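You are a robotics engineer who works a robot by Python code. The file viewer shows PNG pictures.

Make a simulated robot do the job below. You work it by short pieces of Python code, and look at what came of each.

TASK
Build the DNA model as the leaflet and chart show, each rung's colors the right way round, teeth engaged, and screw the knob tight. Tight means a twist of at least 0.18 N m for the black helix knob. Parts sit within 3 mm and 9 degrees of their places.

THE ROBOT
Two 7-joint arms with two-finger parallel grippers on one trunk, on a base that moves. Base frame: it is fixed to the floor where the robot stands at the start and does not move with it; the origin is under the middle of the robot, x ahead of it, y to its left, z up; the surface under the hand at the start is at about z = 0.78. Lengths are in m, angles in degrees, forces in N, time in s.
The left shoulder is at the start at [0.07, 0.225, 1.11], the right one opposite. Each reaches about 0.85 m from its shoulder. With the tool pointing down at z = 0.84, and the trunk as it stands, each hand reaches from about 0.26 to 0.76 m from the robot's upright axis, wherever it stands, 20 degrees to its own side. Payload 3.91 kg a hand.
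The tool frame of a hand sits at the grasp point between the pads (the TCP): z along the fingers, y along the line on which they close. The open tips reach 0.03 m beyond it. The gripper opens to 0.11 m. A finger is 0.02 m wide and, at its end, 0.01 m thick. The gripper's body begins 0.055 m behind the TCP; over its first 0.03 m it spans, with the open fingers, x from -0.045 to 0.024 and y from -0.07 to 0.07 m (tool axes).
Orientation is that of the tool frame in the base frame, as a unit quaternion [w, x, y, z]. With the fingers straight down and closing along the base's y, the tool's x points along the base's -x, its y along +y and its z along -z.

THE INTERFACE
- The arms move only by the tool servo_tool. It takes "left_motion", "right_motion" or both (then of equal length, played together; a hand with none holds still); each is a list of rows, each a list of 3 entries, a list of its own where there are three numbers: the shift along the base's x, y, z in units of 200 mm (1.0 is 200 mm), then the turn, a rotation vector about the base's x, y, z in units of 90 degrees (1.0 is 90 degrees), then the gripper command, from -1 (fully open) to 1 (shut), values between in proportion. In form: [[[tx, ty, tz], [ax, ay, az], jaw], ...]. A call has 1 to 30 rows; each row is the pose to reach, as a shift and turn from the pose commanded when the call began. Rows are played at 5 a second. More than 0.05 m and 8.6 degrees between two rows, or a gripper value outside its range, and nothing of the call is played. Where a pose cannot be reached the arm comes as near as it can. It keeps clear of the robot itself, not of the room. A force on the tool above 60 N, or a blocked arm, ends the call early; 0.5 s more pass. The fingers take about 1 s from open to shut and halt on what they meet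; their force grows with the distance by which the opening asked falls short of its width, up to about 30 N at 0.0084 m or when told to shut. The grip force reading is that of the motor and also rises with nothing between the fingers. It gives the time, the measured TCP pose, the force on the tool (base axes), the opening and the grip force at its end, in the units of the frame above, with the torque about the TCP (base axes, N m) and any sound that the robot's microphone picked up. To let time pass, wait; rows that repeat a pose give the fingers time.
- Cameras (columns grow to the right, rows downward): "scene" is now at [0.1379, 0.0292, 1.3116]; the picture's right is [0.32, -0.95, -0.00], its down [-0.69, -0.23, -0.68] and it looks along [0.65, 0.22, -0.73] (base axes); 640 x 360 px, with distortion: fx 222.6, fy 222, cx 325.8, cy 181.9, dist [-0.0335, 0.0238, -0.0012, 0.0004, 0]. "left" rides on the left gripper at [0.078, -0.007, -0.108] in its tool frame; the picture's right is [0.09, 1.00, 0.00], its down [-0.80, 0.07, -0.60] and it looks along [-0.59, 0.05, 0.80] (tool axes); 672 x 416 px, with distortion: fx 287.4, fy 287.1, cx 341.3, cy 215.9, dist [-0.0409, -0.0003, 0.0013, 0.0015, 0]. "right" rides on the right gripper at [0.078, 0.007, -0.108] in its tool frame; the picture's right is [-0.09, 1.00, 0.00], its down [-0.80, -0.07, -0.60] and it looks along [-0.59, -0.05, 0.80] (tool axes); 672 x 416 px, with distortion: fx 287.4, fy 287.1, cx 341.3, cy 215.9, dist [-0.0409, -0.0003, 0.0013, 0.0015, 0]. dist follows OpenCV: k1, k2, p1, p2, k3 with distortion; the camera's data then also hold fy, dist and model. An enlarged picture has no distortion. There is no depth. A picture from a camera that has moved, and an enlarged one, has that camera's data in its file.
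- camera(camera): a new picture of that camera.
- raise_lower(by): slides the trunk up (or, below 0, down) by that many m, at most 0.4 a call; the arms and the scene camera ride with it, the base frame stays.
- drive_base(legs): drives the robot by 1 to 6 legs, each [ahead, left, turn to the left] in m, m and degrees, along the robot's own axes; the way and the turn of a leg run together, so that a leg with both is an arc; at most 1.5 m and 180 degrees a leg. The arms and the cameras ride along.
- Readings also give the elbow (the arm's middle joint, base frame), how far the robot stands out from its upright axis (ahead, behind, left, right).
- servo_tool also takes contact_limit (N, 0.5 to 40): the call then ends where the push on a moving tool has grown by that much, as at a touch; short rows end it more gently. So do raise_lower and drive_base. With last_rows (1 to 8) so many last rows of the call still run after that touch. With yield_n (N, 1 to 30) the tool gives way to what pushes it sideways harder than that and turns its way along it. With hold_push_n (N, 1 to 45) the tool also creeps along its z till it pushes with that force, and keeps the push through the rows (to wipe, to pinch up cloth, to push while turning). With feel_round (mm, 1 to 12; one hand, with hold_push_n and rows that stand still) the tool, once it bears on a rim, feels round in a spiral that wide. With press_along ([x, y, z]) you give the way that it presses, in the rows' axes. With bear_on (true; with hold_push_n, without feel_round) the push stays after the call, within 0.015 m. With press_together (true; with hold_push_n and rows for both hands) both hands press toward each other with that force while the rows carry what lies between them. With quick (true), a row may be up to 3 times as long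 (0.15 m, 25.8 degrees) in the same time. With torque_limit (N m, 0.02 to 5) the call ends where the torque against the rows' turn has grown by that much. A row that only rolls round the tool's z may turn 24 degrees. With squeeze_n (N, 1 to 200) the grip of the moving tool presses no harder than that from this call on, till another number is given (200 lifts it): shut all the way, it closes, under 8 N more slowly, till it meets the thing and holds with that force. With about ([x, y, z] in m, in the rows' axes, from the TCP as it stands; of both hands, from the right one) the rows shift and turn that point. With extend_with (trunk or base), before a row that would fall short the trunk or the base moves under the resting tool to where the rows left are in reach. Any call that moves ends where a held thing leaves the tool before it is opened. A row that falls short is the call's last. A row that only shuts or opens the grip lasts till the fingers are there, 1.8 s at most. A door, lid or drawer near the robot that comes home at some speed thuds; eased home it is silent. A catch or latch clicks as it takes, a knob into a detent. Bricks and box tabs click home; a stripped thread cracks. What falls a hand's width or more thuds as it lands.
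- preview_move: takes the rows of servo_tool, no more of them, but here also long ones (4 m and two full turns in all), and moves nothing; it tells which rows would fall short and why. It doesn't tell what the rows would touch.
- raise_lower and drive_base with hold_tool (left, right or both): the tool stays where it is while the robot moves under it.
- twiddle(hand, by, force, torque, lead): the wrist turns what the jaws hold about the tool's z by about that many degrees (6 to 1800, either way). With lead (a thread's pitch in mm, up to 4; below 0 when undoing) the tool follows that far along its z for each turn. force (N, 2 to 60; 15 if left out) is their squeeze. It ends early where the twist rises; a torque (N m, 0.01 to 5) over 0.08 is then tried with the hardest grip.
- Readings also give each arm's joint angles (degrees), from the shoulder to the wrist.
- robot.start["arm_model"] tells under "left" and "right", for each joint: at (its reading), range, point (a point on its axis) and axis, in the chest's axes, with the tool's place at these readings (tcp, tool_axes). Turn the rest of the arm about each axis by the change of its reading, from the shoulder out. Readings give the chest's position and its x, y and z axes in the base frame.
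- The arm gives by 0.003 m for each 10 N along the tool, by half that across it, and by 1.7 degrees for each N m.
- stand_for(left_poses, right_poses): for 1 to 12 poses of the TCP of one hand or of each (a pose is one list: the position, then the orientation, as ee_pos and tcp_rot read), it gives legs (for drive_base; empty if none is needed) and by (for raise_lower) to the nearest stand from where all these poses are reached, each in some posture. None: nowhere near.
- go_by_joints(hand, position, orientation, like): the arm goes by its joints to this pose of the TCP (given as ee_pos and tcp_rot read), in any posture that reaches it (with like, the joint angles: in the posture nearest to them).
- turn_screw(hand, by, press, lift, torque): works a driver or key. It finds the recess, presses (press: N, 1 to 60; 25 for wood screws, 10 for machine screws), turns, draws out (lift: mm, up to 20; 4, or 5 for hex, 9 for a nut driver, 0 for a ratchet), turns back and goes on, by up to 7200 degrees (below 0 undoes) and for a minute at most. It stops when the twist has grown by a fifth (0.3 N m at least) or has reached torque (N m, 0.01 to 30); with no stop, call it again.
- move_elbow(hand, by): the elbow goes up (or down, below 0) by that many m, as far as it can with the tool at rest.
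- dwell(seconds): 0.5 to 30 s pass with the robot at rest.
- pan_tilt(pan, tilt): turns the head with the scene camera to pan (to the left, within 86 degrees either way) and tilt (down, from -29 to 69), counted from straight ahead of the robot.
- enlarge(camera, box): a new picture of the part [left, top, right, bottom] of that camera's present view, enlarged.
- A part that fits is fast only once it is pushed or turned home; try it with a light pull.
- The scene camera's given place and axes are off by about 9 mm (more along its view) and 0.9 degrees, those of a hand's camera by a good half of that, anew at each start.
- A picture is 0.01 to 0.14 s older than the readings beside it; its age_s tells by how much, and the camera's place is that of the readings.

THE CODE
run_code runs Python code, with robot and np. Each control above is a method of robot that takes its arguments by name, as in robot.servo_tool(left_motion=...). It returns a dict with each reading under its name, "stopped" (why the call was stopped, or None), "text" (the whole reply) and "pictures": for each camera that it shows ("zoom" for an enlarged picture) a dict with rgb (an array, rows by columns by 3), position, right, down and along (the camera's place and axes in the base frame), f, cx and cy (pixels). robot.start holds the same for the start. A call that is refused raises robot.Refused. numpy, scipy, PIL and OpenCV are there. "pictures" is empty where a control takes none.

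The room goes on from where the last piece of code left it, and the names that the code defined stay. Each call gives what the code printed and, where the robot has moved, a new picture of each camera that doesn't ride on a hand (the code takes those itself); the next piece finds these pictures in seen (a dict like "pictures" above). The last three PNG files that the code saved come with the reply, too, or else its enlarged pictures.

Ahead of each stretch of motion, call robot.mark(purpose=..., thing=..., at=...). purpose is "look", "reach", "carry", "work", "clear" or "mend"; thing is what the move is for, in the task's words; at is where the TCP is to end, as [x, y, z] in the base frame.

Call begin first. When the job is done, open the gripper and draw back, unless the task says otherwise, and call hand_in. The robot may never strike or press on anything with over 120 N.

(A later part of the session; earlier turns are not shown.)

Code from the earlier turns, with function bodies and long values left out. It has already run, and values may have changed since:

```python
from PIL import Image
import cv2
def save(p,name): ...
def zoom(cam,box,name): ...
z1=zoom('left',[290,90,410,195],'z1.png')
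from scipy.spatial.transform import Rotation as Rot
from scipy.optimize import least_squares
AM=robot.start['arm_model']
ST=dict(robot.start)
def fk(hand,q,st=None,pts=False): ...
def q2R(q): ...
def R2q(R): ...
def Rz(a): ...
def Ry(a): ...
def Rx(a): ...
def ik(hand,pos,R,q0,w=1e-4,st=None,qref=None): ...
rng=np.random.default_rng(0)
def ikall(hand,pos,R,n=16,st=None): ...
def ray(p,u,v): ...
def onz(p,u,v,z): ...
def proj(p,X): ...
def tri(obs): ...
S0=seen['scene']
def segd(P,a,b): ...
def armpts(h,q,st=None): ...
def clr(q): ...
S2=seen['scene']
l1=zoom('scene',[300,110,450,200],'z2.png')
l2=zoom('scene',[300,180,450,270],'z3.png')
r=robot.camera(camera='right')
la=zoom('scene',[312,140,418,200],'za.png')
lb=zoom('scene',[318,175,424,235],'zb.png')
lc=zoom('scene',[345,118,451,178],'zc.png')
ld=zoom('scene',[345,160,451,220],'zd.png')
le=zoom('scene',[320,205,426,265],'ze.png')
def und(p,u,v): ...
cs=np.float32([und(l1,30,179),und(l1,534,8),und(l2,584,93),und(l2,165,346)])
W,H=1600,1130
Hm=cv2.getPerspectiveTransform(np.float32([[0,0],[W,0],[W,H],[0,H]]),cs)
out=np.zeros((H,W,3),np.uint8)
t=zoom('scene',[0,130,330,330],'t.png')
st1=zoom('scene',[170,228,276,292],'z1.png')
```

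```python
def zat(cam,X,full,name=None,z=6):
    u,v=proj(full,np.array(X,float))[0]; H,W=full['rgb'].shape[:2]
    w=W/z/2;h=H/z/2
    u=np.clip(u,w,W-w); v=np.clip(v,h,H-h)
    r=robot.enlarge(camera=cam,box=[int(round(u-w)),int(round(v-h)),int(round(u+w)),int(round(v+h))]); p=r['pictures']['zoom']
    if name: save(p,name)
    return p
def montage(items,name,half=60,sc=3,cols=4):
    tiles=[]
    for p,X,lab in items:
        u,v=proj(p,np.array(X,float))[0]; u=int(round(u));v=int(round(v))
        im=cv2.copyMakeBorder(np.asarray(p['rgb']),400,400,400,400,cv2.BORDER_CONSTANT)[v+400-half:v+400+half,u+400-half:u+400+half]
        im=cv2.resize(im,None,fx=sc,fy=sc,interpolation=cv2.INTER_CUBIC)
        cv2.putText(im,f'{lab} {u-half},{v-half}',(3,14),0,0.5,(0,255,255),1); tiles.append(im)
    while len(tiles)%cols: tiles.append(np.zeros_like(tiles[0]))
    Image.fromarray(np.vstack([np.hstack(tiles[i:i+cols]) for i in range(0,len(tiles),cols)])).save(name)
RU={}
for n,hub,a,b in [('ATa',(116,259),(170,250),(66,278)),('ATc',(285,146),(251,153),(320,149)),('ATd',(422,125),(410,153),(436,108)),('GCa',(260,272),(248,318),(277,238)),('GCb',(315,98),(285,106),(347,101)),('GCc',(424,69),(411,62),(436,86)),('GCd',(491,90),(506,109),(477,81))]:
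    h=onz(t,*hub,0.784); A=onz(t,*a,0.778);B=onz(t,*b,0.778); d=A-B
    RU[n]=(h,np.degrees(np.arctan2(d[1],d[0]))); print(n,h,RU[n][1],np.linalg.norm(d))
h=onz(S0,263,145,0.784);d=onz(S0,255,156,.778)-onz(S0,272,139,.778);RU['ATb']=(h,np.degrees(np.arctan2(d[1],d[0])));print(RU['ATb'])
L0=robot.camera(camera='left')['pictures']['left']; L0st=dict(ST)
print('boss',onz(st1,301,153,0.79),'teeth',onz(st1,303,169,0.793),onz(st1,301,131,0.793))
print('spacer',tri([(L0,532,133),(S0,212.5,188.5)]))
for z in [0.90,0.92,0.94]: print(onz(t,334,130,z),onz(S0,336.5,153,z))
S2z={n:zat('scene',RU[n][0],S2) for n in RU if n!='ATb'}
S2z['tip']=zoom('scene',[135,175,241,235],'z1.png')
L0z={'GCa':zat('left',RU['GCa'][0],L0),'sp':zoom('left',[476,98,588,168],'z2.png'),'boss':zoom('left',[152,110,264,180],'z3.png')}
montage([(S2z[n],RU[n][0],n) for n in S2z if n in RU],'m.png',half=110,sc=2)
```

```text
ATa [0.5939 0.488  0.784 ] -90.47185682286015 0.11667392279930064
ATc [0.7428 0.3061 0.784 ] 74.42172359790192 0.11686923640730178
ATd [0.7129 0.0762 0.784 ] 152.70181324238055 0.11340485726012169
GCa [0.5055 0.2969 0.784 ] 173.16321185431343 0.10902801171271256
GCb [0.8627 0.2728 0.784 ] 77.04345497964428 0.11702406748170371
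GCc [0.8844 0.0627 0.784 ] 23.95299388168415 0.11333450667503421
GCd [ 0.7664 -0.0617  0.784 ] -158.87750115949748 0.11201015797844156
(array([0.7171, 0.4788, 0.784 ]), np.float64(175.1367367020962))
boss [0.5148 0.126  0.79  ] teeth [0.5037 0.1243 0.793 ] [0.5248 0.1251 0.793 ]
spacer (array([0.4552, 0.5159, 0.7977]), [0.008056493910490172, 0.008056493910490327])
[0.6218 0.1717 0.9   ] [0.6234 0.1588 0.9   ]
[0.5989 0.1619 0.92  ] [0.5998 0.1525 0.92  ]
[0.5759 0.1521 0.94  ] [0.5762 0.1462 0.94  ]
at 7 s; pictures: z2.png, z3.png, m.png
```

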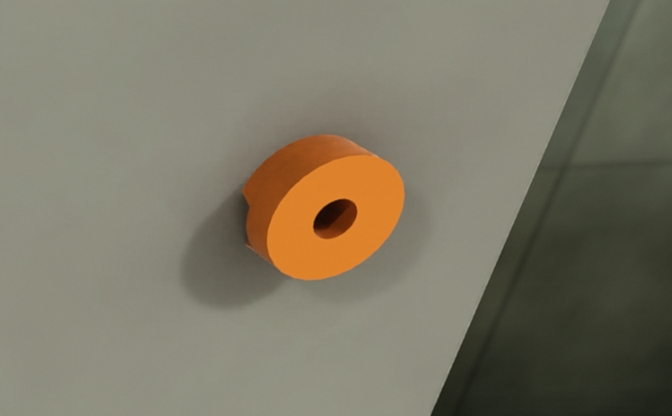

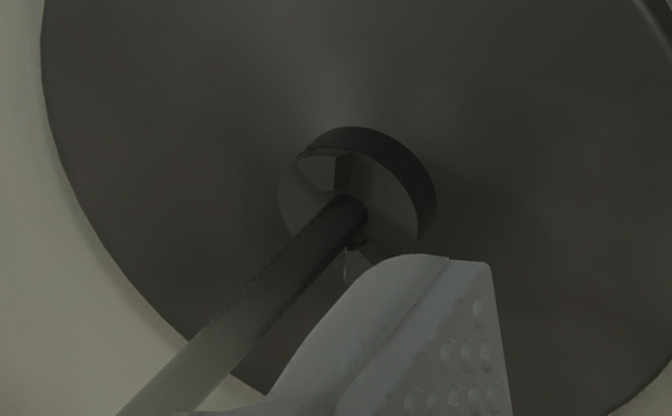

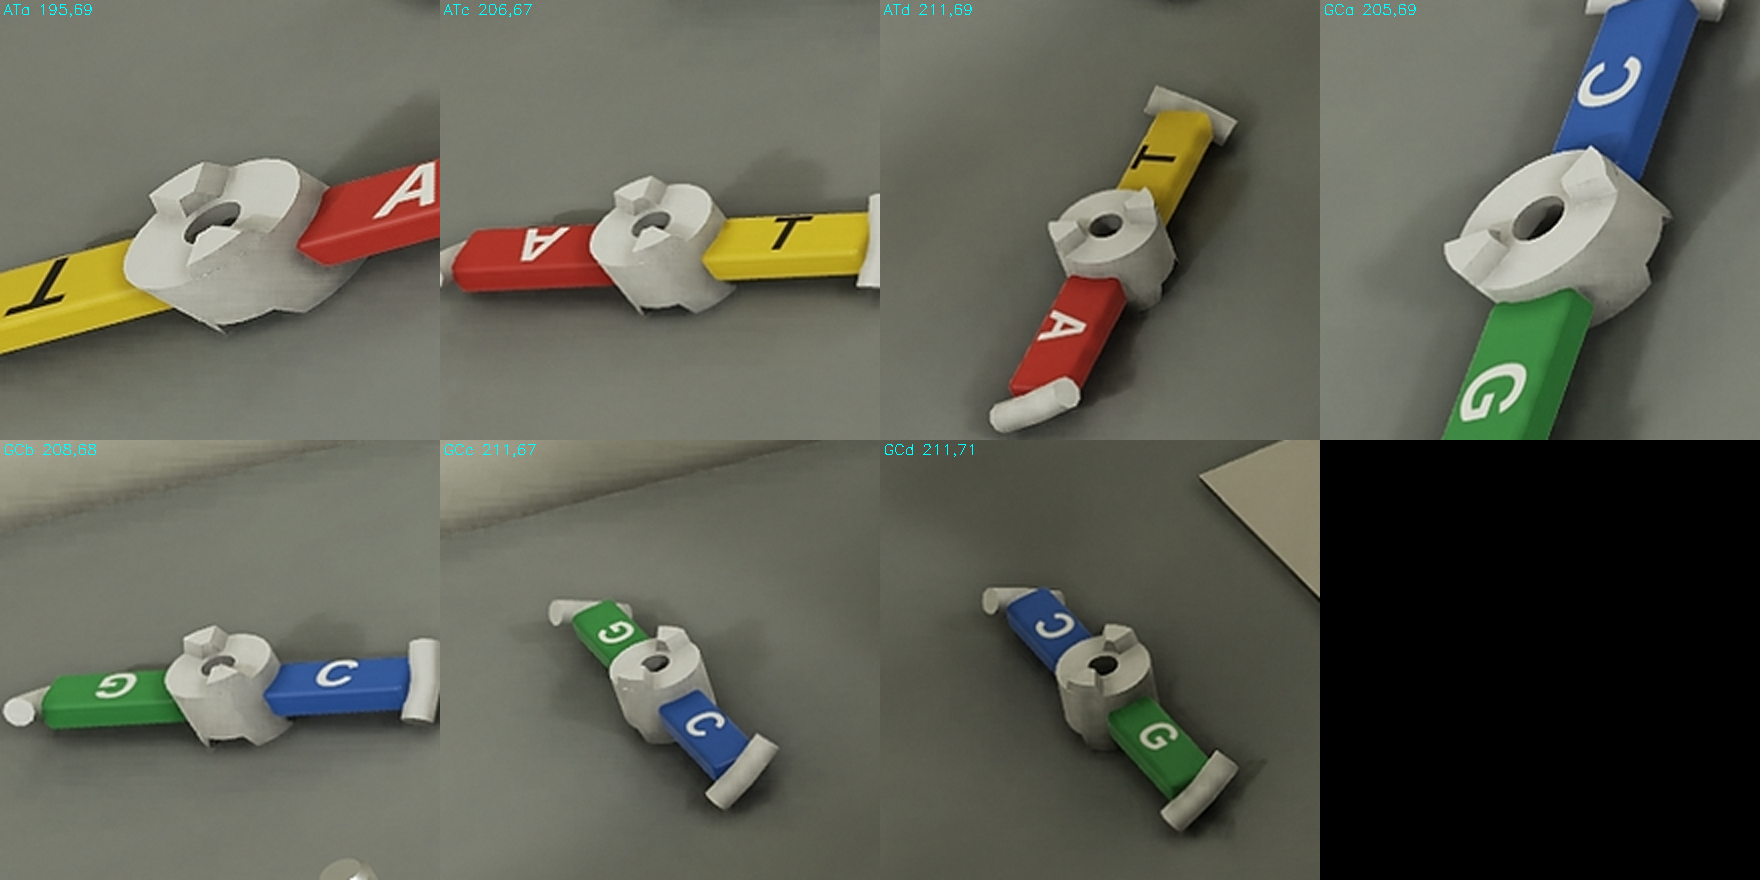

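```python
ch=zoom('scene',[262,140,368,200],'z3.png')
rh=zoom('scene',[480,20,640,120],'z2.png')
robot.mark(purpose='look',thing='rungs and stand',at=list(ST['left_ee_pos']))
r=robot.pan_tilt(pan=26,tilt=47); ST.update(r)
S3=robot.camera(camera='scene')['pictures']['scene']
lh=zoom('scene',[200,50,380,180],'z1.png')
```

```text
at 8 s; pictures: scene, z3.png, z2.png, z1.png
```

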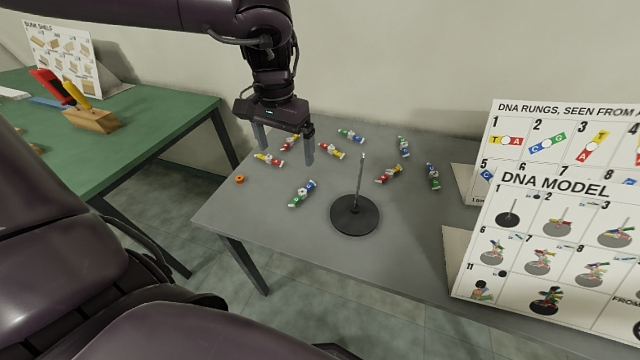

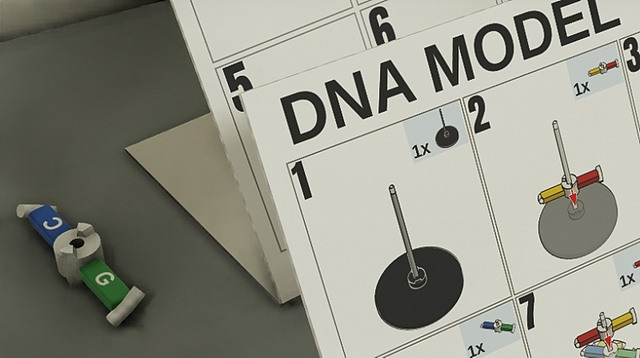

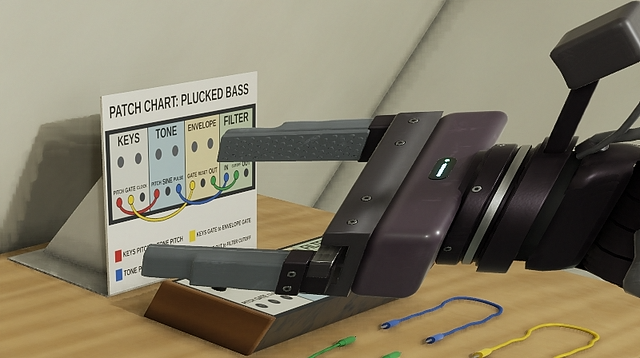

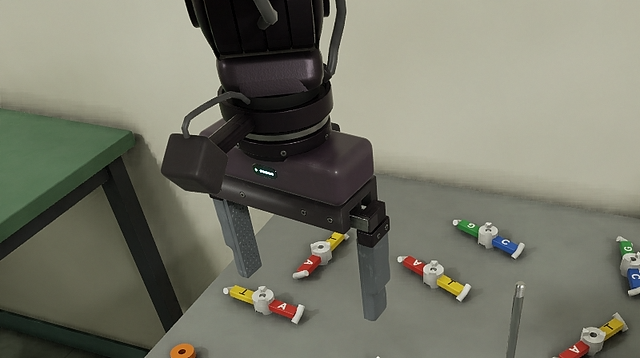

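```python
S3z={n:zat('scene',RU[n][0],S3) for n in RU}
S3z['tip']=zoom('scene',[310,135,416,195],'z1.png')
S3z['boss']=zoom('scene',[302,183,408,243],'z2.png')
S3z['sp']=zoom('scene',[190,150,296,210],'z3.png')
def ortho(p,C,half=0.02,res=0.0001,R=np.eye(3),gain=1):
    n=int(round(2*half/res)); g=(np.arange(n)-(n-1)/2)*res
    # picture up = +x, left = +y of frame R
    X=np.array(C)+(-g[:,None,None])*R[:,0]+(-g[None,:,None])*R[:,1]
    uv=projf(p,X.reshape(-1,3)).reshape(n,n,2).astype(np.float32)
    im=cv2.remap(np.asarray(p['rgb']),uv[...,0],uv[...,1],cv2.INTER_CUBIC)
    return np.clip(im*float(gain),0,255).astype(np.uint8)
def projf(p,X):
    X=np.atleast_2d(X)-p['position']; z=X@p['along']; x=X@p['right']/z; y=X@p['down']/z
    if 'dist' in p:
        k1,k2,p1,p2,k3=p['dist']; r2=x*x+y*y; f=1+k1*r2+k2*r2*r2+k3*r2**3
        x,y=x*f+2*p1*x*y+p2*(r2+2*x*x), y*f+p1*(r2+2*y*y)+2*p2*x*y
    return np.c_[x*p['f']+p['cx'],y*p.get('fy',p['f'])+p['cy']]
montage([(S3z[n],RU[n][0],n) for n in RU],'m.png',half=70,sc=3)
print(onz(ch,125,148,0.765),onz(ch,279,304,0.765),onz(S3,442,226,0.765),onz(S3,450,296,0.765))
print(onz(S3,191,221,0.765),onz(S3,330,115,0.765),onz(S3,478,139,0.765),onz(S3,218,97,0.765),onz(S3,40,196,0.765),onz(S3,265,296,0))
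```

```text
[ 0.8727 -0.1113  0.765 ] [ 0.6913 -0.1667  0.765 ] [ 0.5785 -0.1111  0.765 ] [ 0.3918 -0.1503  0.765 ]
[0.2765 0.5455 0.765 ] [0.9809 0.4319 0.765 ] [ 1.0794 -0.1961  0.765 ] [0.8901 1.0435 0.765 ] [0.138  1.0437 0.765 ] [0.3107 0.499  0.    ]
at 8 s; pictures: z2.png, z3.png, m.png
```

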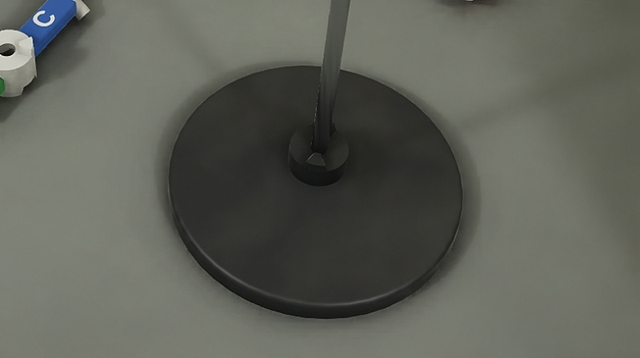

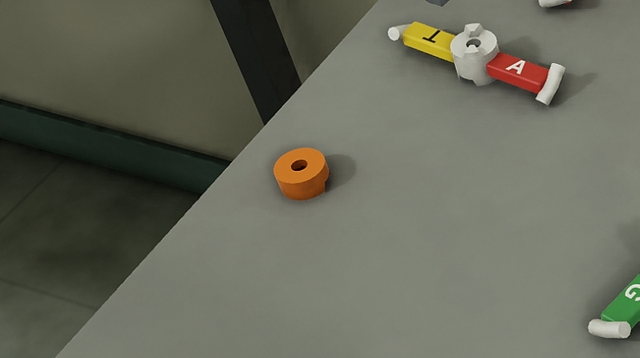

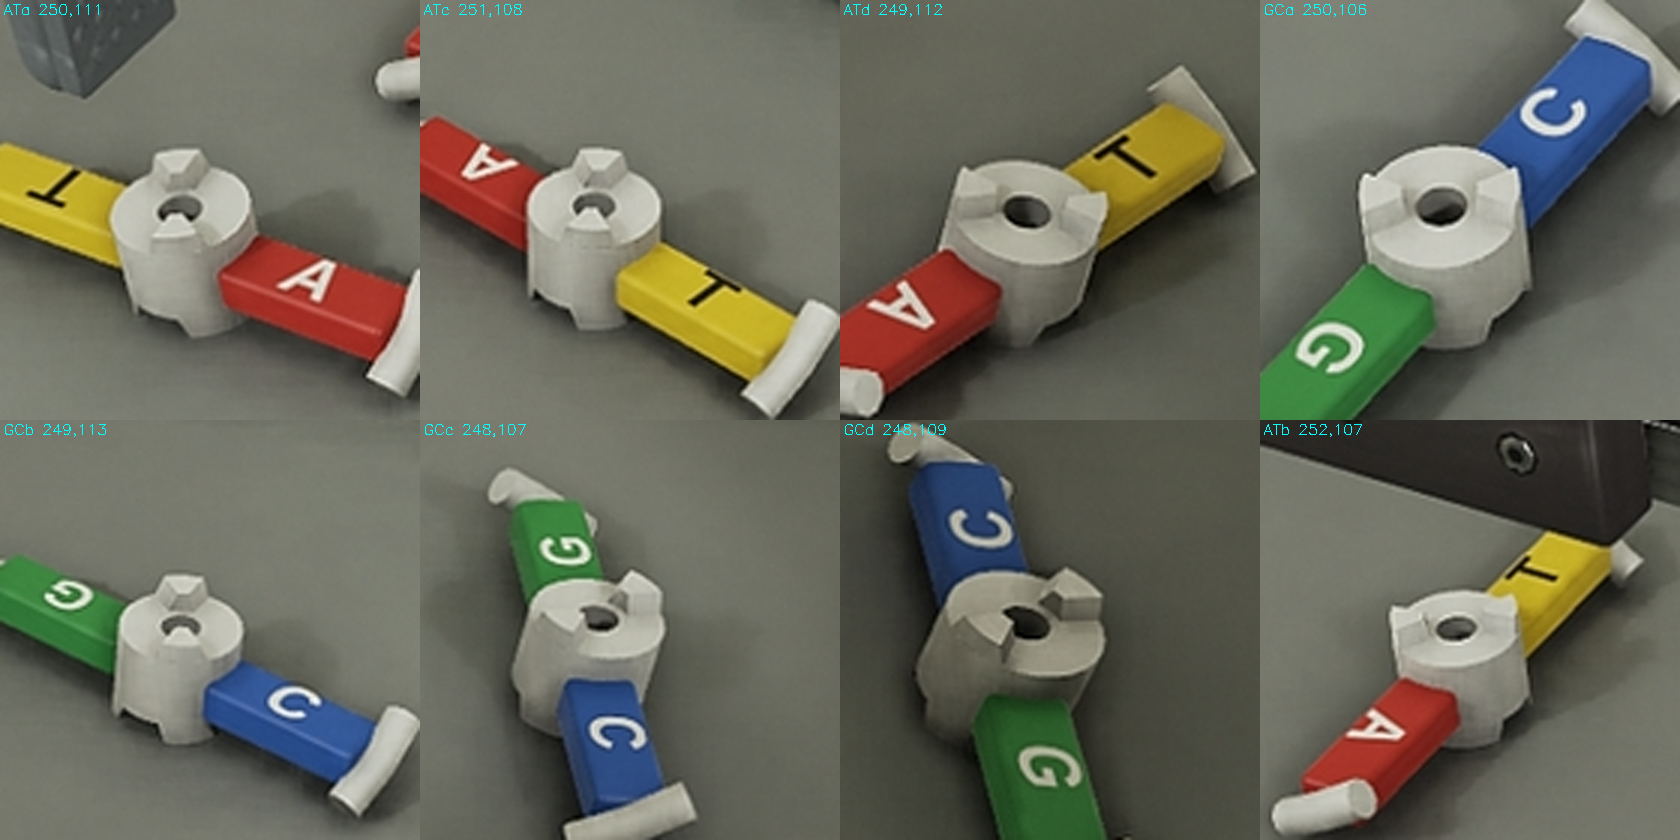

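View /workdir/runs/start0/z1.png

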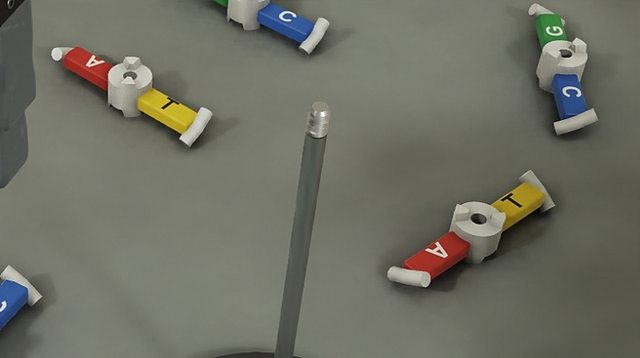

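```python
OBS=[]  # (cam, pic, name, u, v, sigma_px)
for n,uv in dict(ATa=(300.25,178.25),ATc=(311.25,178.75),ATd=(323.25,181.25),GCa=(313.75,178.25),GCb=(316.75,180.25),GCc=(318.25,178.25),GCd=(321.75,183.25)).items(): OBS.append(('scene',S2z[n],n,*uv,1.5))
for n,uv in dict(ATa=(309.7,180.7),ATc=(308.7,176),ATd=(310.7,182.3),GCa=(310.3,174.7),GCb=(309,181.3),GCc=(306.7,173),GCd=(309.7,176),ATb=(317,176.3),sp=(299,165),boss=(319,146),tip=(320,106)).items(): OBS.append(('scene',S3z[n],n,*uv,1.5))
OBS+= [('scene',st1,'boss',301,153,2),('scene',t,'tip',333.5,130,1.5),('left',L0z['sp'],'sp',335,218.5,2),('left',z1,'GCa',337,231,2),('left',L0z['boss'],'boss',347,213,3)]
def corr(p,c):
    M=np.array([p['right'],p['down'],p['along']]).T; U,_,Vt=np.linalg.svd(M); M=U@Vt
    M2=M@Rot.from_rotvec(c[3:6]).as_matrix(); q=dict(p)
    q['position']=np.array(p['position'])+M@c[:3]; q['right'],q['down'],q['along']=M2.T; return q
CAL={'scene':np.zeros(6),'left':np.zeros(6)}
PT={n:RU[n][0].copy() for n in RU}; PT.update(sp=np.array([0.46,0.52,0.78]),boss=np.array([0.51,0.125,0.79]),tip=np.array([0.51,0.125,0.99]))
def BA(extra=None):
    names=sorted({o[2] for o in OBS})
    def un(x): return {'scene':x[:6],'left':x[6:12]},{n:x[12+3*i:15+3*i] for i,n in enumerate(names)}
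    def f(x):
        C,P=un(x); r=[C['scene']/[.005,.005,.008,.009,.009,.009],C['left']/[.003,.003,.004,.005,.005,.005]]
        for c,p,n,u,v,s in OBS: r.append((projf(corr(p,C[c]),P[n])[0]-[u,v])/s)
        zs=np.array([P[n][2] for n in RU]); r.append((zs-zs.mean())/0.0002)
        r.append((P['tip'][:2]-P['boss'][:2])/0.0002)
        if extra: r.append(extra(C,P))
        return np.concatenate(r)
    s=least_squares(f,np.r_[CAL['scene'],CAL['left'],np.concatenate([PT[n] for n in names])],x_scale=0.001)
    C,P=un(s.x); CAL.update(C); PT.update(P)
    sd=np.sqrt(np.diag(np.linalg.inv(s.jac.T@s.jac)))
    print('cost',s.cost,CAL,'sd',sd[:12])
    for i,n in enumerate(names): print(n,P[n],sd[12+3*i:15+3*i])
    print([(o[0],o[2],tuple((s.fun[12+2*i:14+2*i]*o[5]).round(1).tolist())) for i,o in enumerate(OBS) if np.abs(s.fun[12+2*i:14+2*i]).max()>1.5])
BA()
c=lambda p,cam='left':corr(p,CAL[cam])
Image.fromarray(np.hstack([ortho(c(z1),PT['GCa'],0.065,0.0002),ortho(c(L0z['boss']),PT['boss'],0.0325,0.0001,gain=3),ortho(c(st1,'scene'),PT['boss'],0.0325,0.0001,gain=3)])).save('m.png')
```

```text
cost 4.110589739255885 {'scene': array([ 0.002 , -0.0012, -0.0162,  0.0056, -0.0092, -0.002 ]), 'left': array([-0.0013, -0.0007,  0.0028,  0.0003, -0.0023, -0.0006])} sd [0.0017 0.003  0.0025 0.0028 0.0038 0.0034 0.0028 0.0026 0.0038 0.0048 0.0047 0.0043]
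ATa [0.5783 0.4914 0.8056] [0.0057 0.005  0.0054]
ATb [0.702  0.4808 0.8056] [0.007  0.0055 0.0054]
ATc [0.7264 0.3131 0.8056] [0.0066 0.0042 0.0054]
ATd [0.6956 0.0815 0.8056] [0.006  0.0031 0.0054]
GCa [0.4912 0.2992 0.8056] [0.0043 0.0033 0.0054]
GCb [0.8452 0.28   0.8056] [0.0078 0.0044 0.0054]
GCc [0.8687 0.0729 0.8056] [0.0077 0.0039 0.0054]
GCd [ 0.7507 -0.0533  0.8056] [0.0064 0.0034 0.0054]
boss [0.4957 0.1281 0.8185] [0.0043 0.0023 0.0051]
sp [0.4519 0.518  0.8036] [0.0046 0.0078 0.0083]
tip [0.4956 0.1281 1.0165] [0.0043 0.0023 0.004 ]
[]
at 8 s; pictures: m.png
```

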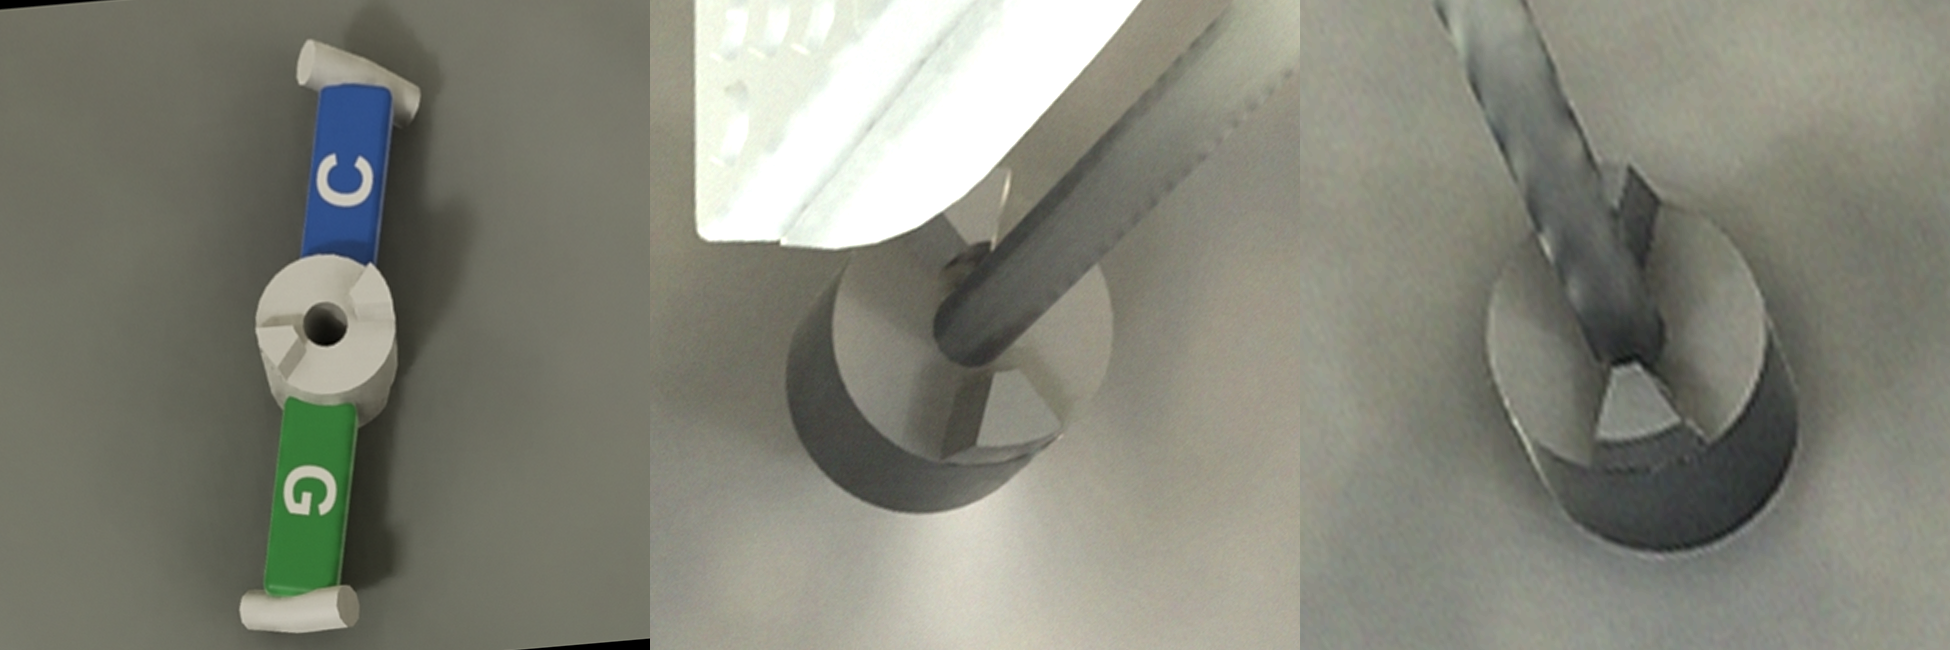

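```python
def pose(h='left',st=None):
    st=st or ST; return np.array(st[h+'_ee_pos']),q2R(st[h+'_tcp_rot'])
L1=robot.camera(camera='left')['pictures']['left']
p,R=pose()
Mc=np.array([L1['right'],L1['down'],L1['along']]).T
print(R.T@(L1['position']-p),R.T@Mc, ST['left_tcp_rot'], ST['left_ee_pos'])
def draw(pic,segs,sc=2,col=(0,255,255)):
    im=cv2.resize(np.asarray(pic['rgb']),None,fx=sc,fy=sc,interpolation=cv2.INTER_CUBIC)
    for s in segs:
        uv=(projf(pic,np.array(s))+0.5)*sc-0.5
        cv2.polylines(im,[np.round(uv*16).astype(np.int32)],False,col,1,cv2.LINE_AA,4)
    return im
def box(c,M,lo,hi):
    import itertools
    V={k:c+M@np.where(k,hi,lo) for k in itertools.product([0,1],repeat=3)}
    return [[V[a],V[b]] for a in V for b in V if sum(x!=y for x,y in zip(a,b))==1 and a<b]
def hand(h,cp):
    p,R=pose(h); M=np.array([cp['right'],cp['down'],cp['along']]).T; g=ST[h+'_finger_gap']/2
    return box(cp['position'],M,[-.021,-.021,-.025],[.021,.021,0])+box(p,R,[-.01,g,-.055],[.01,g+.01,.03])+box(p,R,[-.01,-g-.01,-.055],[.01,-g,.03])+box(p,R,[-.045,-.07,-.085],[.024,.07,-.055])
R1=robot.camera(camera='right')['pictures']['right']
Image.fromarray(np.vstack([draw(c(lh,'scene'),hand('left',L1)),draw(c(rh,'scene'),hand('right',R1))])).save('m.png')
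f1=zoom('left',[150,130,262,200],'z1.png'); f2=zoom('left',[420,150,532,220],'z1.png')
Image.fromarray(np.hstack([draw(f1,hand('left',L1)[12:36],1),draw(f2,hand('left',L1)[12:36],1)])).save('z1.png')
Image.fromarray(draw(L1,hand('left',L1)[12:36])).save('z2.png')
```

```text
[ 0.0772 -0.0051 -0.1095] [[ 0.0879 -0.8004 -0.5929]
 [ 0.9961  0.0714  0.0511]
 [ 0.0014 -0.5951  0.8037]] [-0.001, 0.0, 1.0, 0.0] [0.4256, 0.2814, 1.0334]
at 8 s; pictures: m.png, z1.png, z2.png
```

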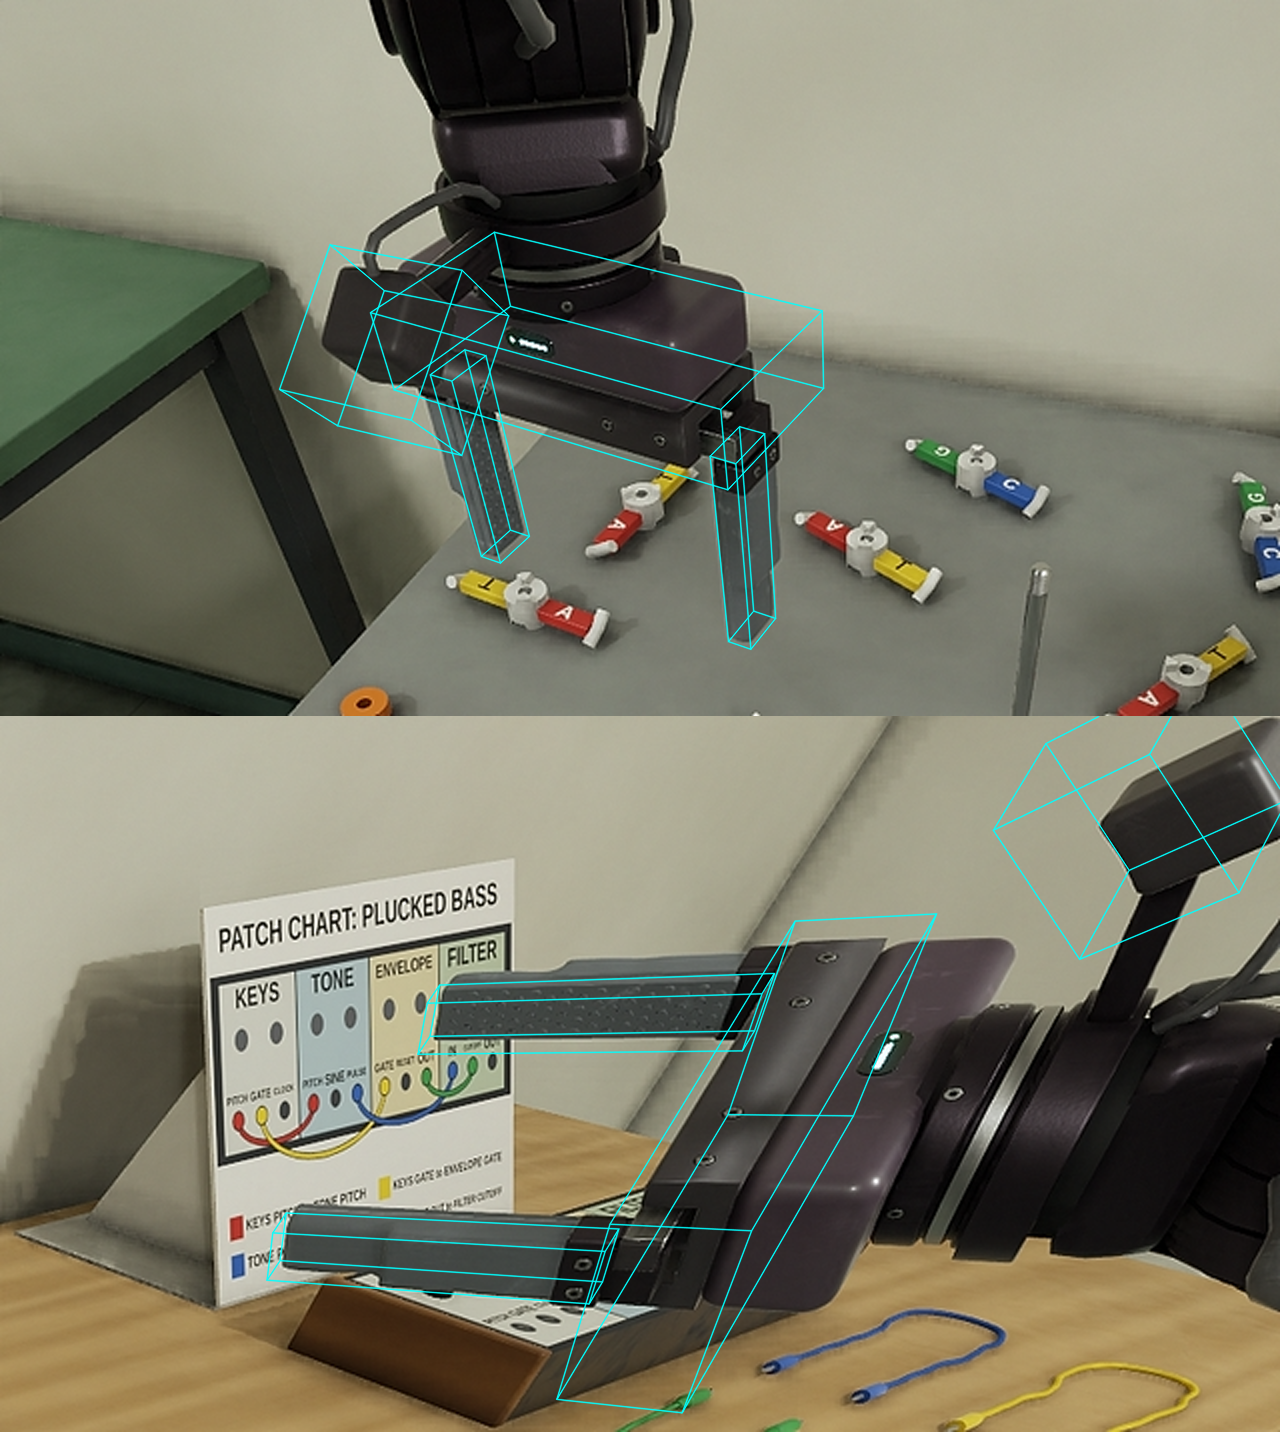

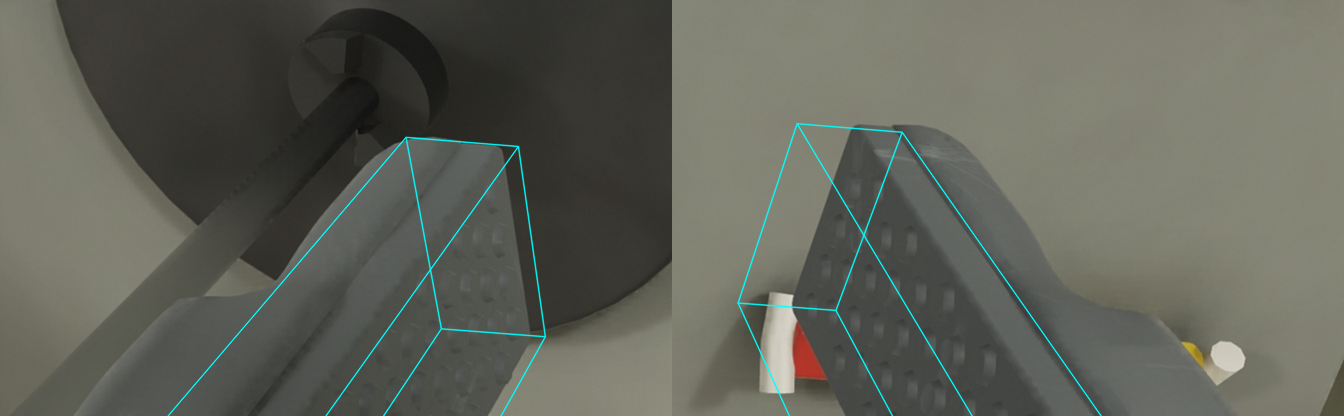

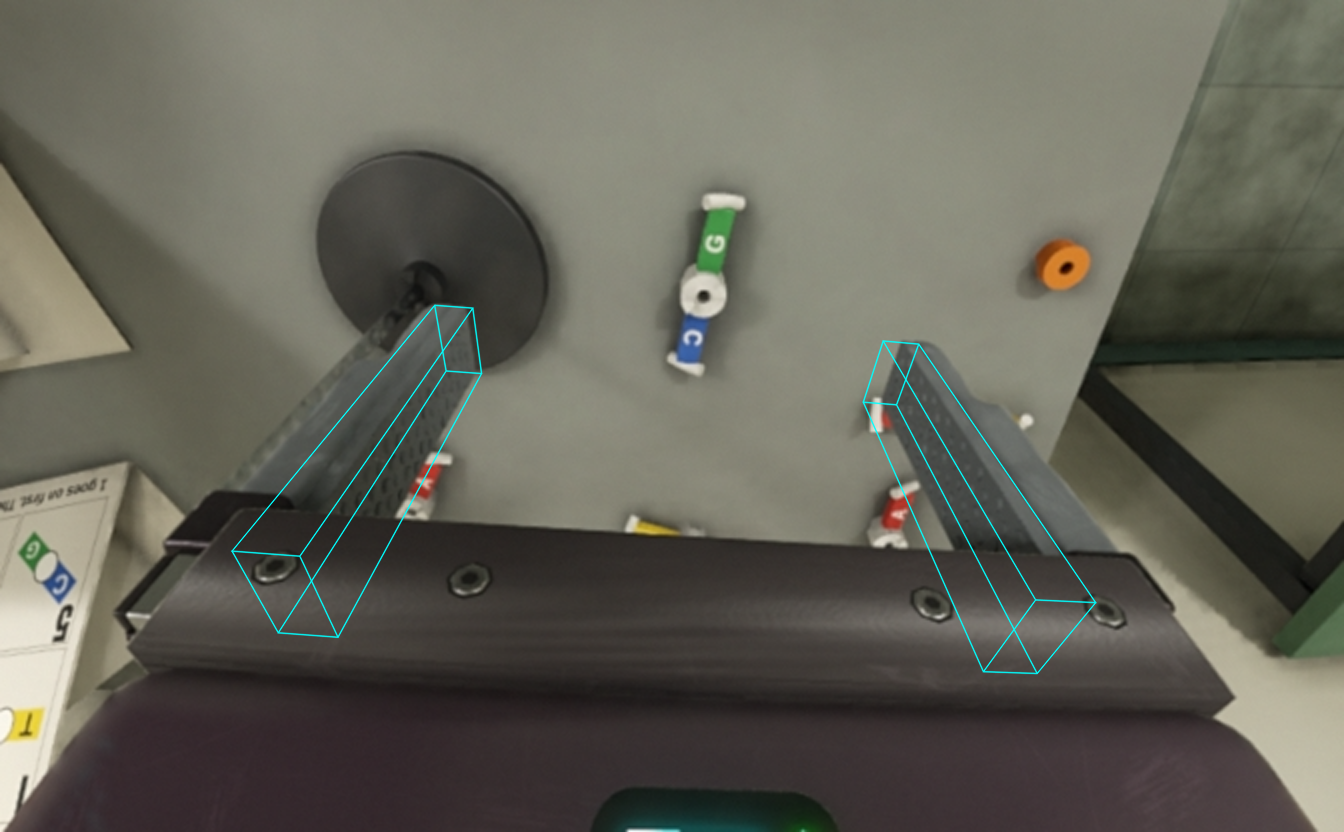

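```python
def RT(psi,tilt): return Rz(psi)@Ry(-tilt)@np.diag([1.,-1,-1])
print(RT(0,43))
def tcp_for(X,psi,tilt,g=np.array([0,0,0.018])):
    R=RT(psi,tilt); return np.array(X)-R@g,R
rod=np.array([0.5,0.128])
def pk(n,psi,tilt): return tcp_for([PT[n][0]+0.004,PT[n][1],0.795],psi,tilt)
def pl(z,psi,tilt): return tcp_for([*rod,z],psi,tilt)
POS={'ATa':pk('ATa',-90,43),'1hi':pl(1.04,-79,43),'1lo':pl(0.83,-79,43),'GCc':pk('GCc',24,43),'2hi':pl(1.04,-43,43),'2lo':pl(0.85,-43,43),
'ATd':pk('ATd',-27,35),'3hi':pl(1.04,-7,35),'3lo':pl(0.87,-7,35),'ATb':pk('ATb',-5,30),'4hi':pl(1.04,29,30),'4lo':pl(0.89,29,30),'GCd':pk('GCd',21,25),'GCa':pk('GCa',-7,25),'5hi':pl(1.04,65,25),'5lo':pl(0.91,65,25),
'ATc':pk('ATc',-106,30),'6hi':pl(1.04,-79,30),'GCb7':pk('GCb',77,10),'GCb8':pk('GCb',-103,10),'8hi':pl(1.04,-7,20),'GCa2':pk('GCa',-187,25),'5b':pl(1.04,-115,25),'sp':pk('sp',-90,10),'knob':pl(1.03,-90,0)}
def P7(k): return [float(x) for x in POS[k][0]]+R2q(POS[k][1])
for ks in [['ATa','1hi','1lo','GCc','2hi','2lo','3hi','3lo','4hi','GCd','GCb7','sp'],['ATa','1hi','1lo','GCc','2hi','2lo','3hi','3lo','4hi','GCd','GCa','sp']]:
    print(robot.stand_for(left_poses=[P7(k) for k in ks])['text'])
def mkst(x,y,h,z):
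    return {'chest position':[x,y,z],'chest axes':Rz(h).T.tolist()}
for b in [(0,0,0,1.11),(0.12,0.0,0,1.11),(0.16,0.0,-10,1.11),(0.16,0.1,-15,1.11),(0.16,-0.1,0,1.11)]:
    st=mkst(*b); sh=fk('left',ST['left_joint angles'],st,pts=True)[2][1]
    print(b,sh,{k:round(float(np.linalg.norm(p-0.19*R[:,2]-sh)),2) for k,(p,R) in POS.items()})
```

```text
[[ 0.7314  0.      0.682 ]
 [ 0.     -1.      0.    ]
 [ 0.682   0.     -0.7314]]
legs: None
by: None
legs: None
by: None
(0, 0, 0, 1.11) [0.0668 0.2241 1.1106] {'ATa': 0.68, '1hi': 0.42, '1lo': 0.43, 'GCc': 0.73, '2hi': 0.34, '2lo': 0.35, 'ATd': 0.55, '3hi': 0.34, '3lo': 0.33, 'ATb': 0.61, '4hi': 0.39, '4lo': 0.37, 'GCd': 0.69, 'GCa': 0.37, '5hi': 0.45, '5lo': 0.43, 'ATc': 0.73, '6hi': 0.43, 'GCb7': 0.78, 'GCb8': 0.8, '8hi': 0.39, 'GCa2': 0.53, '5b': 0.49, 'sp': 0.52, 'knob': 0.46}
(0.12, 0.0, 0, 1.11) [0.1868 0.2241 1.1106] {'ATa': 0.59, '1hi': 0.3, '1lo': 0.32, 'GCc': 0.62, '2hi': 0.22, '2lo': 0.24, 'ATd': 0.44, '3hi': 0.23, '3lo': 0.22, 'ATb': 0.51, '4hi': 0.29, '4lo': 0.27, 'GCd': 0.59, 'GCa': 0.27, '5hi': 0.35, '5lo': 0.33, 'ATc': 0.62, '6hi': 0.31, 'GCb7': 0.66, 'GCb8': 0.69, '8hi': 0.29, 'GCa2': 0.42, '5b': 0.37, 'sp': 0.44, 'knob': 0.35}
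(0.16, 0.0, -10, 1.11) [0.2647 0.2091 1.1106] {'ATa': 0.55, '1hi': 0.23, '1lo': 0.25, 'GCc': 0.54, '2hi': 0.16, '2lo': 0.17, 'ATd': 0.37, '3hi': 0.17, '3lo': 0.15, 'ATb': 0.46, '4hi': 0.22, '4lo': 0.2, 'GCd': 0.52, 'GCa': 0.22, '5hi': 0.28, '5lo': 0.26, 'ATc': 0.55, '6hi': 0.24, 'GCb7': 0.59, 'GCb8': 0.61, '8hi': 0.22, 'GCa2': 0.35, '5b': 0.3, 'sp': 0.41, 'knob': 0.28}
(0.16, 0.1, -15, 1.11) [0.2825 0.2992 1.1106] {'ATa': 0.48, '1hi': 0.21, '1lo': 0.23, 'GCc': 0.57, '2hi': 0.16, '2lo': 0.17, 'ATd': 0.38, '3hi': 0.21, '3lo': 0.2, 'ATb': 0.4, '4hi': 0.28, '4lo': 0.26, 'GCd': 0.56, 'GCa': 0.18, '5hi': 0.33, '5lo': 0.31, 'ATc': 0.51, '6hi': 0.24, 'GCb7': 0.57, 'GCb8': 0.59, '8hi': 0.25, 'GCa2': 0.33, '5b': 0.3, 'sp': 0.33, 'knob': 0.3}
(0.16, -0.1, 0, 1.11) [0.2268 0.1241 1.1106] {'ATa': 0.64, '1hi': 0.3, '1lo': 0.31, 'GCc': 0.55, '2hi': 0.21, '2lo': 0.22, 'ATd': 0.39, '3hi': 0.19, '3lo': 0.17, 'ATb': 0.54, '4hi': 0.22, '4lo': 0.19, 'GCd': 0.51, 'GCa': 0.29, '5hi': 0.27, '5lo': 0.25, 'ATc': 0.62, '6hi': 0.3, 'GCb7': 0.64, 'GCb8': 0.67, '8hi': 0.24, 'GCa2': 0.41, '5b': 0.34, 'sp': 0.5, 'knob': 0.3}
at 8 s; pictures: scene
```

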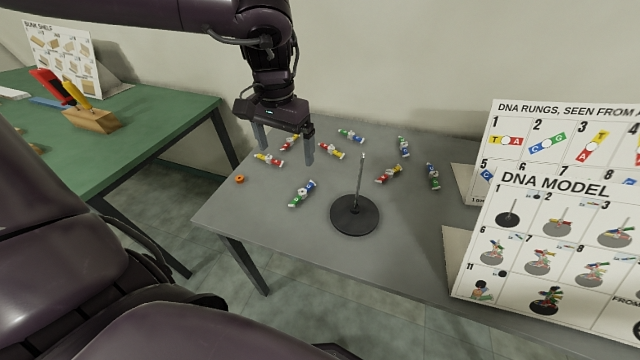

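```python
import time
def bfk(h,Q):
    m=AM[h]; N=len(Q); R=np.tile(np.eye(3),(N,1,1)); t=np.zeros((N,3)); P=[];A=[]
    for i in range(7):
        a=np.array(m['axis'][i]); a=a/np.linalg.norm(a); p=np.array(m['point'][i])
        P.append(R@p+t); A.append(R@a)
        K=np.array([[0,-a[2],a[1]],[a[2],0,-a[0]],[-a[1],a[0],0]]); th=np.radians(Q[:,i]-m['at'][i])[:,None,None]
        Ri=np.eye(3)+np.sin(th)*K+(1-np.cos(th))*(K@K)
        t=np.einsum('nij,nj->ni',R,p-Ri@p)+t; R=R@Ri
    return R@np.array(m['tcp'])+t,R@np.array(m['tool_axes']).T,np.stack(P,1),np.stack(A,1)
def bik(h,pos,Rt,Q,marg=5,it=40):
    rg=np.array(AM[h]['range']); lo=rg[:,0]+marg; hi=rg[:,1]-marg; lo[3]=max(lo[3],20); Q=np.clip(Q,lo,hi)
    for k in range(it):
        p,R,P,A=bfk(h,Q)
        e=np.c_[(pos-p)*3,Rot.from_matrix(Rt@R.transpose(0,2,1)).as_rotvec()]
        J=np.concatenate([np.cross(A,p[:,None]-P)*3,A],2).transpose(0,2,1)
        def st(J): return np.einsum('nji,nj->ni',J,np.linalg.solve(J@J.transpose(0,2,1)+0.002*np.eye(6),e[...,None])[...,0])
        d=st(J); blk=((Q<=lo+1e-6)&(d<0))|((Q>=hi-1e-6)&(d>0)); d=np.degrees(st(J*(~blk)[:,None,:]))
        d*=np.minimum(1,25/np.maximum(np.abs(d).max(1),1e-9))[:,None]; Q=np.clip(Q+d,lo,hi)
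    return Q,np.linalg.norm(e,axis=1),P
def feas(poses,b,n=24,marg=5,h='left'):
    C=Rz(b[2]); c0=np.array([b[0],b[1],b[3]]); rg=np.array(AM[h]['range'])
    pos=np.repeat([C.T@(p-c0) for p,R in poses],n,0); Rt=np.repeat([C.T@R for p,R in poses],n,0)
    Q,e,P=bik(h,pos,Rt,rng.uniform(rg[:,0],rg[:,1],(len(pos),7)),marg)
    return Q.reshape(-1,n,7),(e<0.004).reshape(-1,n)
t0=time.time()
for b in [(0,0,0,1.11),(0.05,0,0,1.11),(0.1,0,0,1.11),(0.15,0,0,1.11),(0.1,0,0,1.2),(0.15,0,0,1.2),(0.2,0,0,1.2),(0.15,0,0,1.3),(0.2,0,0,1.3),(0.15,0.15,0,1.2)]:
    Q,ok=feas(list(POS.values()),b); print(b,'fail',[k for k,o in zip(POS,ok) if not o.any()])
print(time.time()-t0)
Q,ok=feas(list(POS.values()),(0.07,0,0,1.15))
for k,q,o in zip(POS,Q,ok):
    if o.any():
        q=q[o]; print(k,q[np.argmin(np.abs(q[:,0]-20)+np.abs(q[:,2]))].round(0),o.sum())
```

```text
(0, 0, 0, 1.11) fail ['ATa', 'GCc', 'GCd', 'ATc', 'GCb7', 'GCb8', 'GCa2']
(0.05, 0, 0, 1.11) fail ['GCc', 'GCd', 'ATc', 'GCb7', 'GCb8']
(0.1, 0, 0, 1.11) fail ['2hi', '2lo', '3hi', '3lo', 'GCb7', 'GCb8']
(0.15, 0, 0, 1.11) fail ['2hi', '2lo', '3hi', '3lo', '4lo', 'GCa']
(0.1, 0, 0, 1.2) fail ['GCc', '2hi', '3hi', 'ATc', 'GCb7', 'GCb8']
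(0.15, 0, 0, 1.2) fail ['2hi', '3hi', '3lo', '4hi', 'GCb8', '8hi']
(0.2, 0, 0, 1.2) fail ['ATa', '1hi', '2hi', '2lo', '3hi', '3lo', '4hi', '4lo', '6hi', '8hi', 'knob']
(0.15, 0, 0, 1.3) fail ['GCc', '2hi', '3hi', '4hi', 'ATc', 'GCb7', 'GCb8', '8hi']
(0.2, 0, 0, 1.3) fail ['1hi', '2hi', '3hi', '4hi', '6hi', 'GCb8', '8hi']
(0.15, 0.15, 0, 1.2) fail ['GCc', '2hi', 'GCd', 'GCb7', 'GCb8', '5b']
2.651069402694702
1hi [-15. 126.  18. 125. -18.  38. -89.] 10
1lo [  21.   53.  -25.  112.  -72.   -1. -137.] 8
2hi [104.  74. -80. 139. -63.   2. -62.] 2
2lo [  -1.   31.   -0.  130.  -79.  -38. -114.] 13
ATd [ 17. -17.   0.  89.   6. -75. 147.] 18
3hi [-25. 141.  54. 139. -58.   4.  -2.] 8
3lo [  -8.  -15.    2.  135.  -70.  -96. -128.] 8
ATb [  35.   39.    2.   57.  -66.  -43. -135.] 17
4hi [ 144.   23. -115.  126.  -79.   15.   32.] 5
4lo [ 119.   18. -120.  125.  -78.  -11.   42.] 6
GCd [  57.  -16.  -39.   34.  -14.  -76. -106.] 4
GCa [ -5.  56.   0. 123. -78. -40. -78.] 14
5hi [ 146.   10. -123.  111.  -79.   34.   57.] 2
5lo [ 124.   11. -123.  112.  -79.   13.   66.] 3
6hi [-13. 142.  19. 124. -16.  41. -82.] 6
8hi [-32. 142.  59. 127. -65.  20. -11.] 8
GCa2 [ 103.   37. -132.   83.  -79.   29.  122.] 5
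5b [ -32.  142.   40.  109.  -44.   56. -128.] 5
sp [ -33.  112.   -4.   89.  -49.   29. -167.] 9
knob [ 136.   31. -116.  110.  -77.   36. -107.] 1
at 8 s; pictures: none, as the robot has not moved
```

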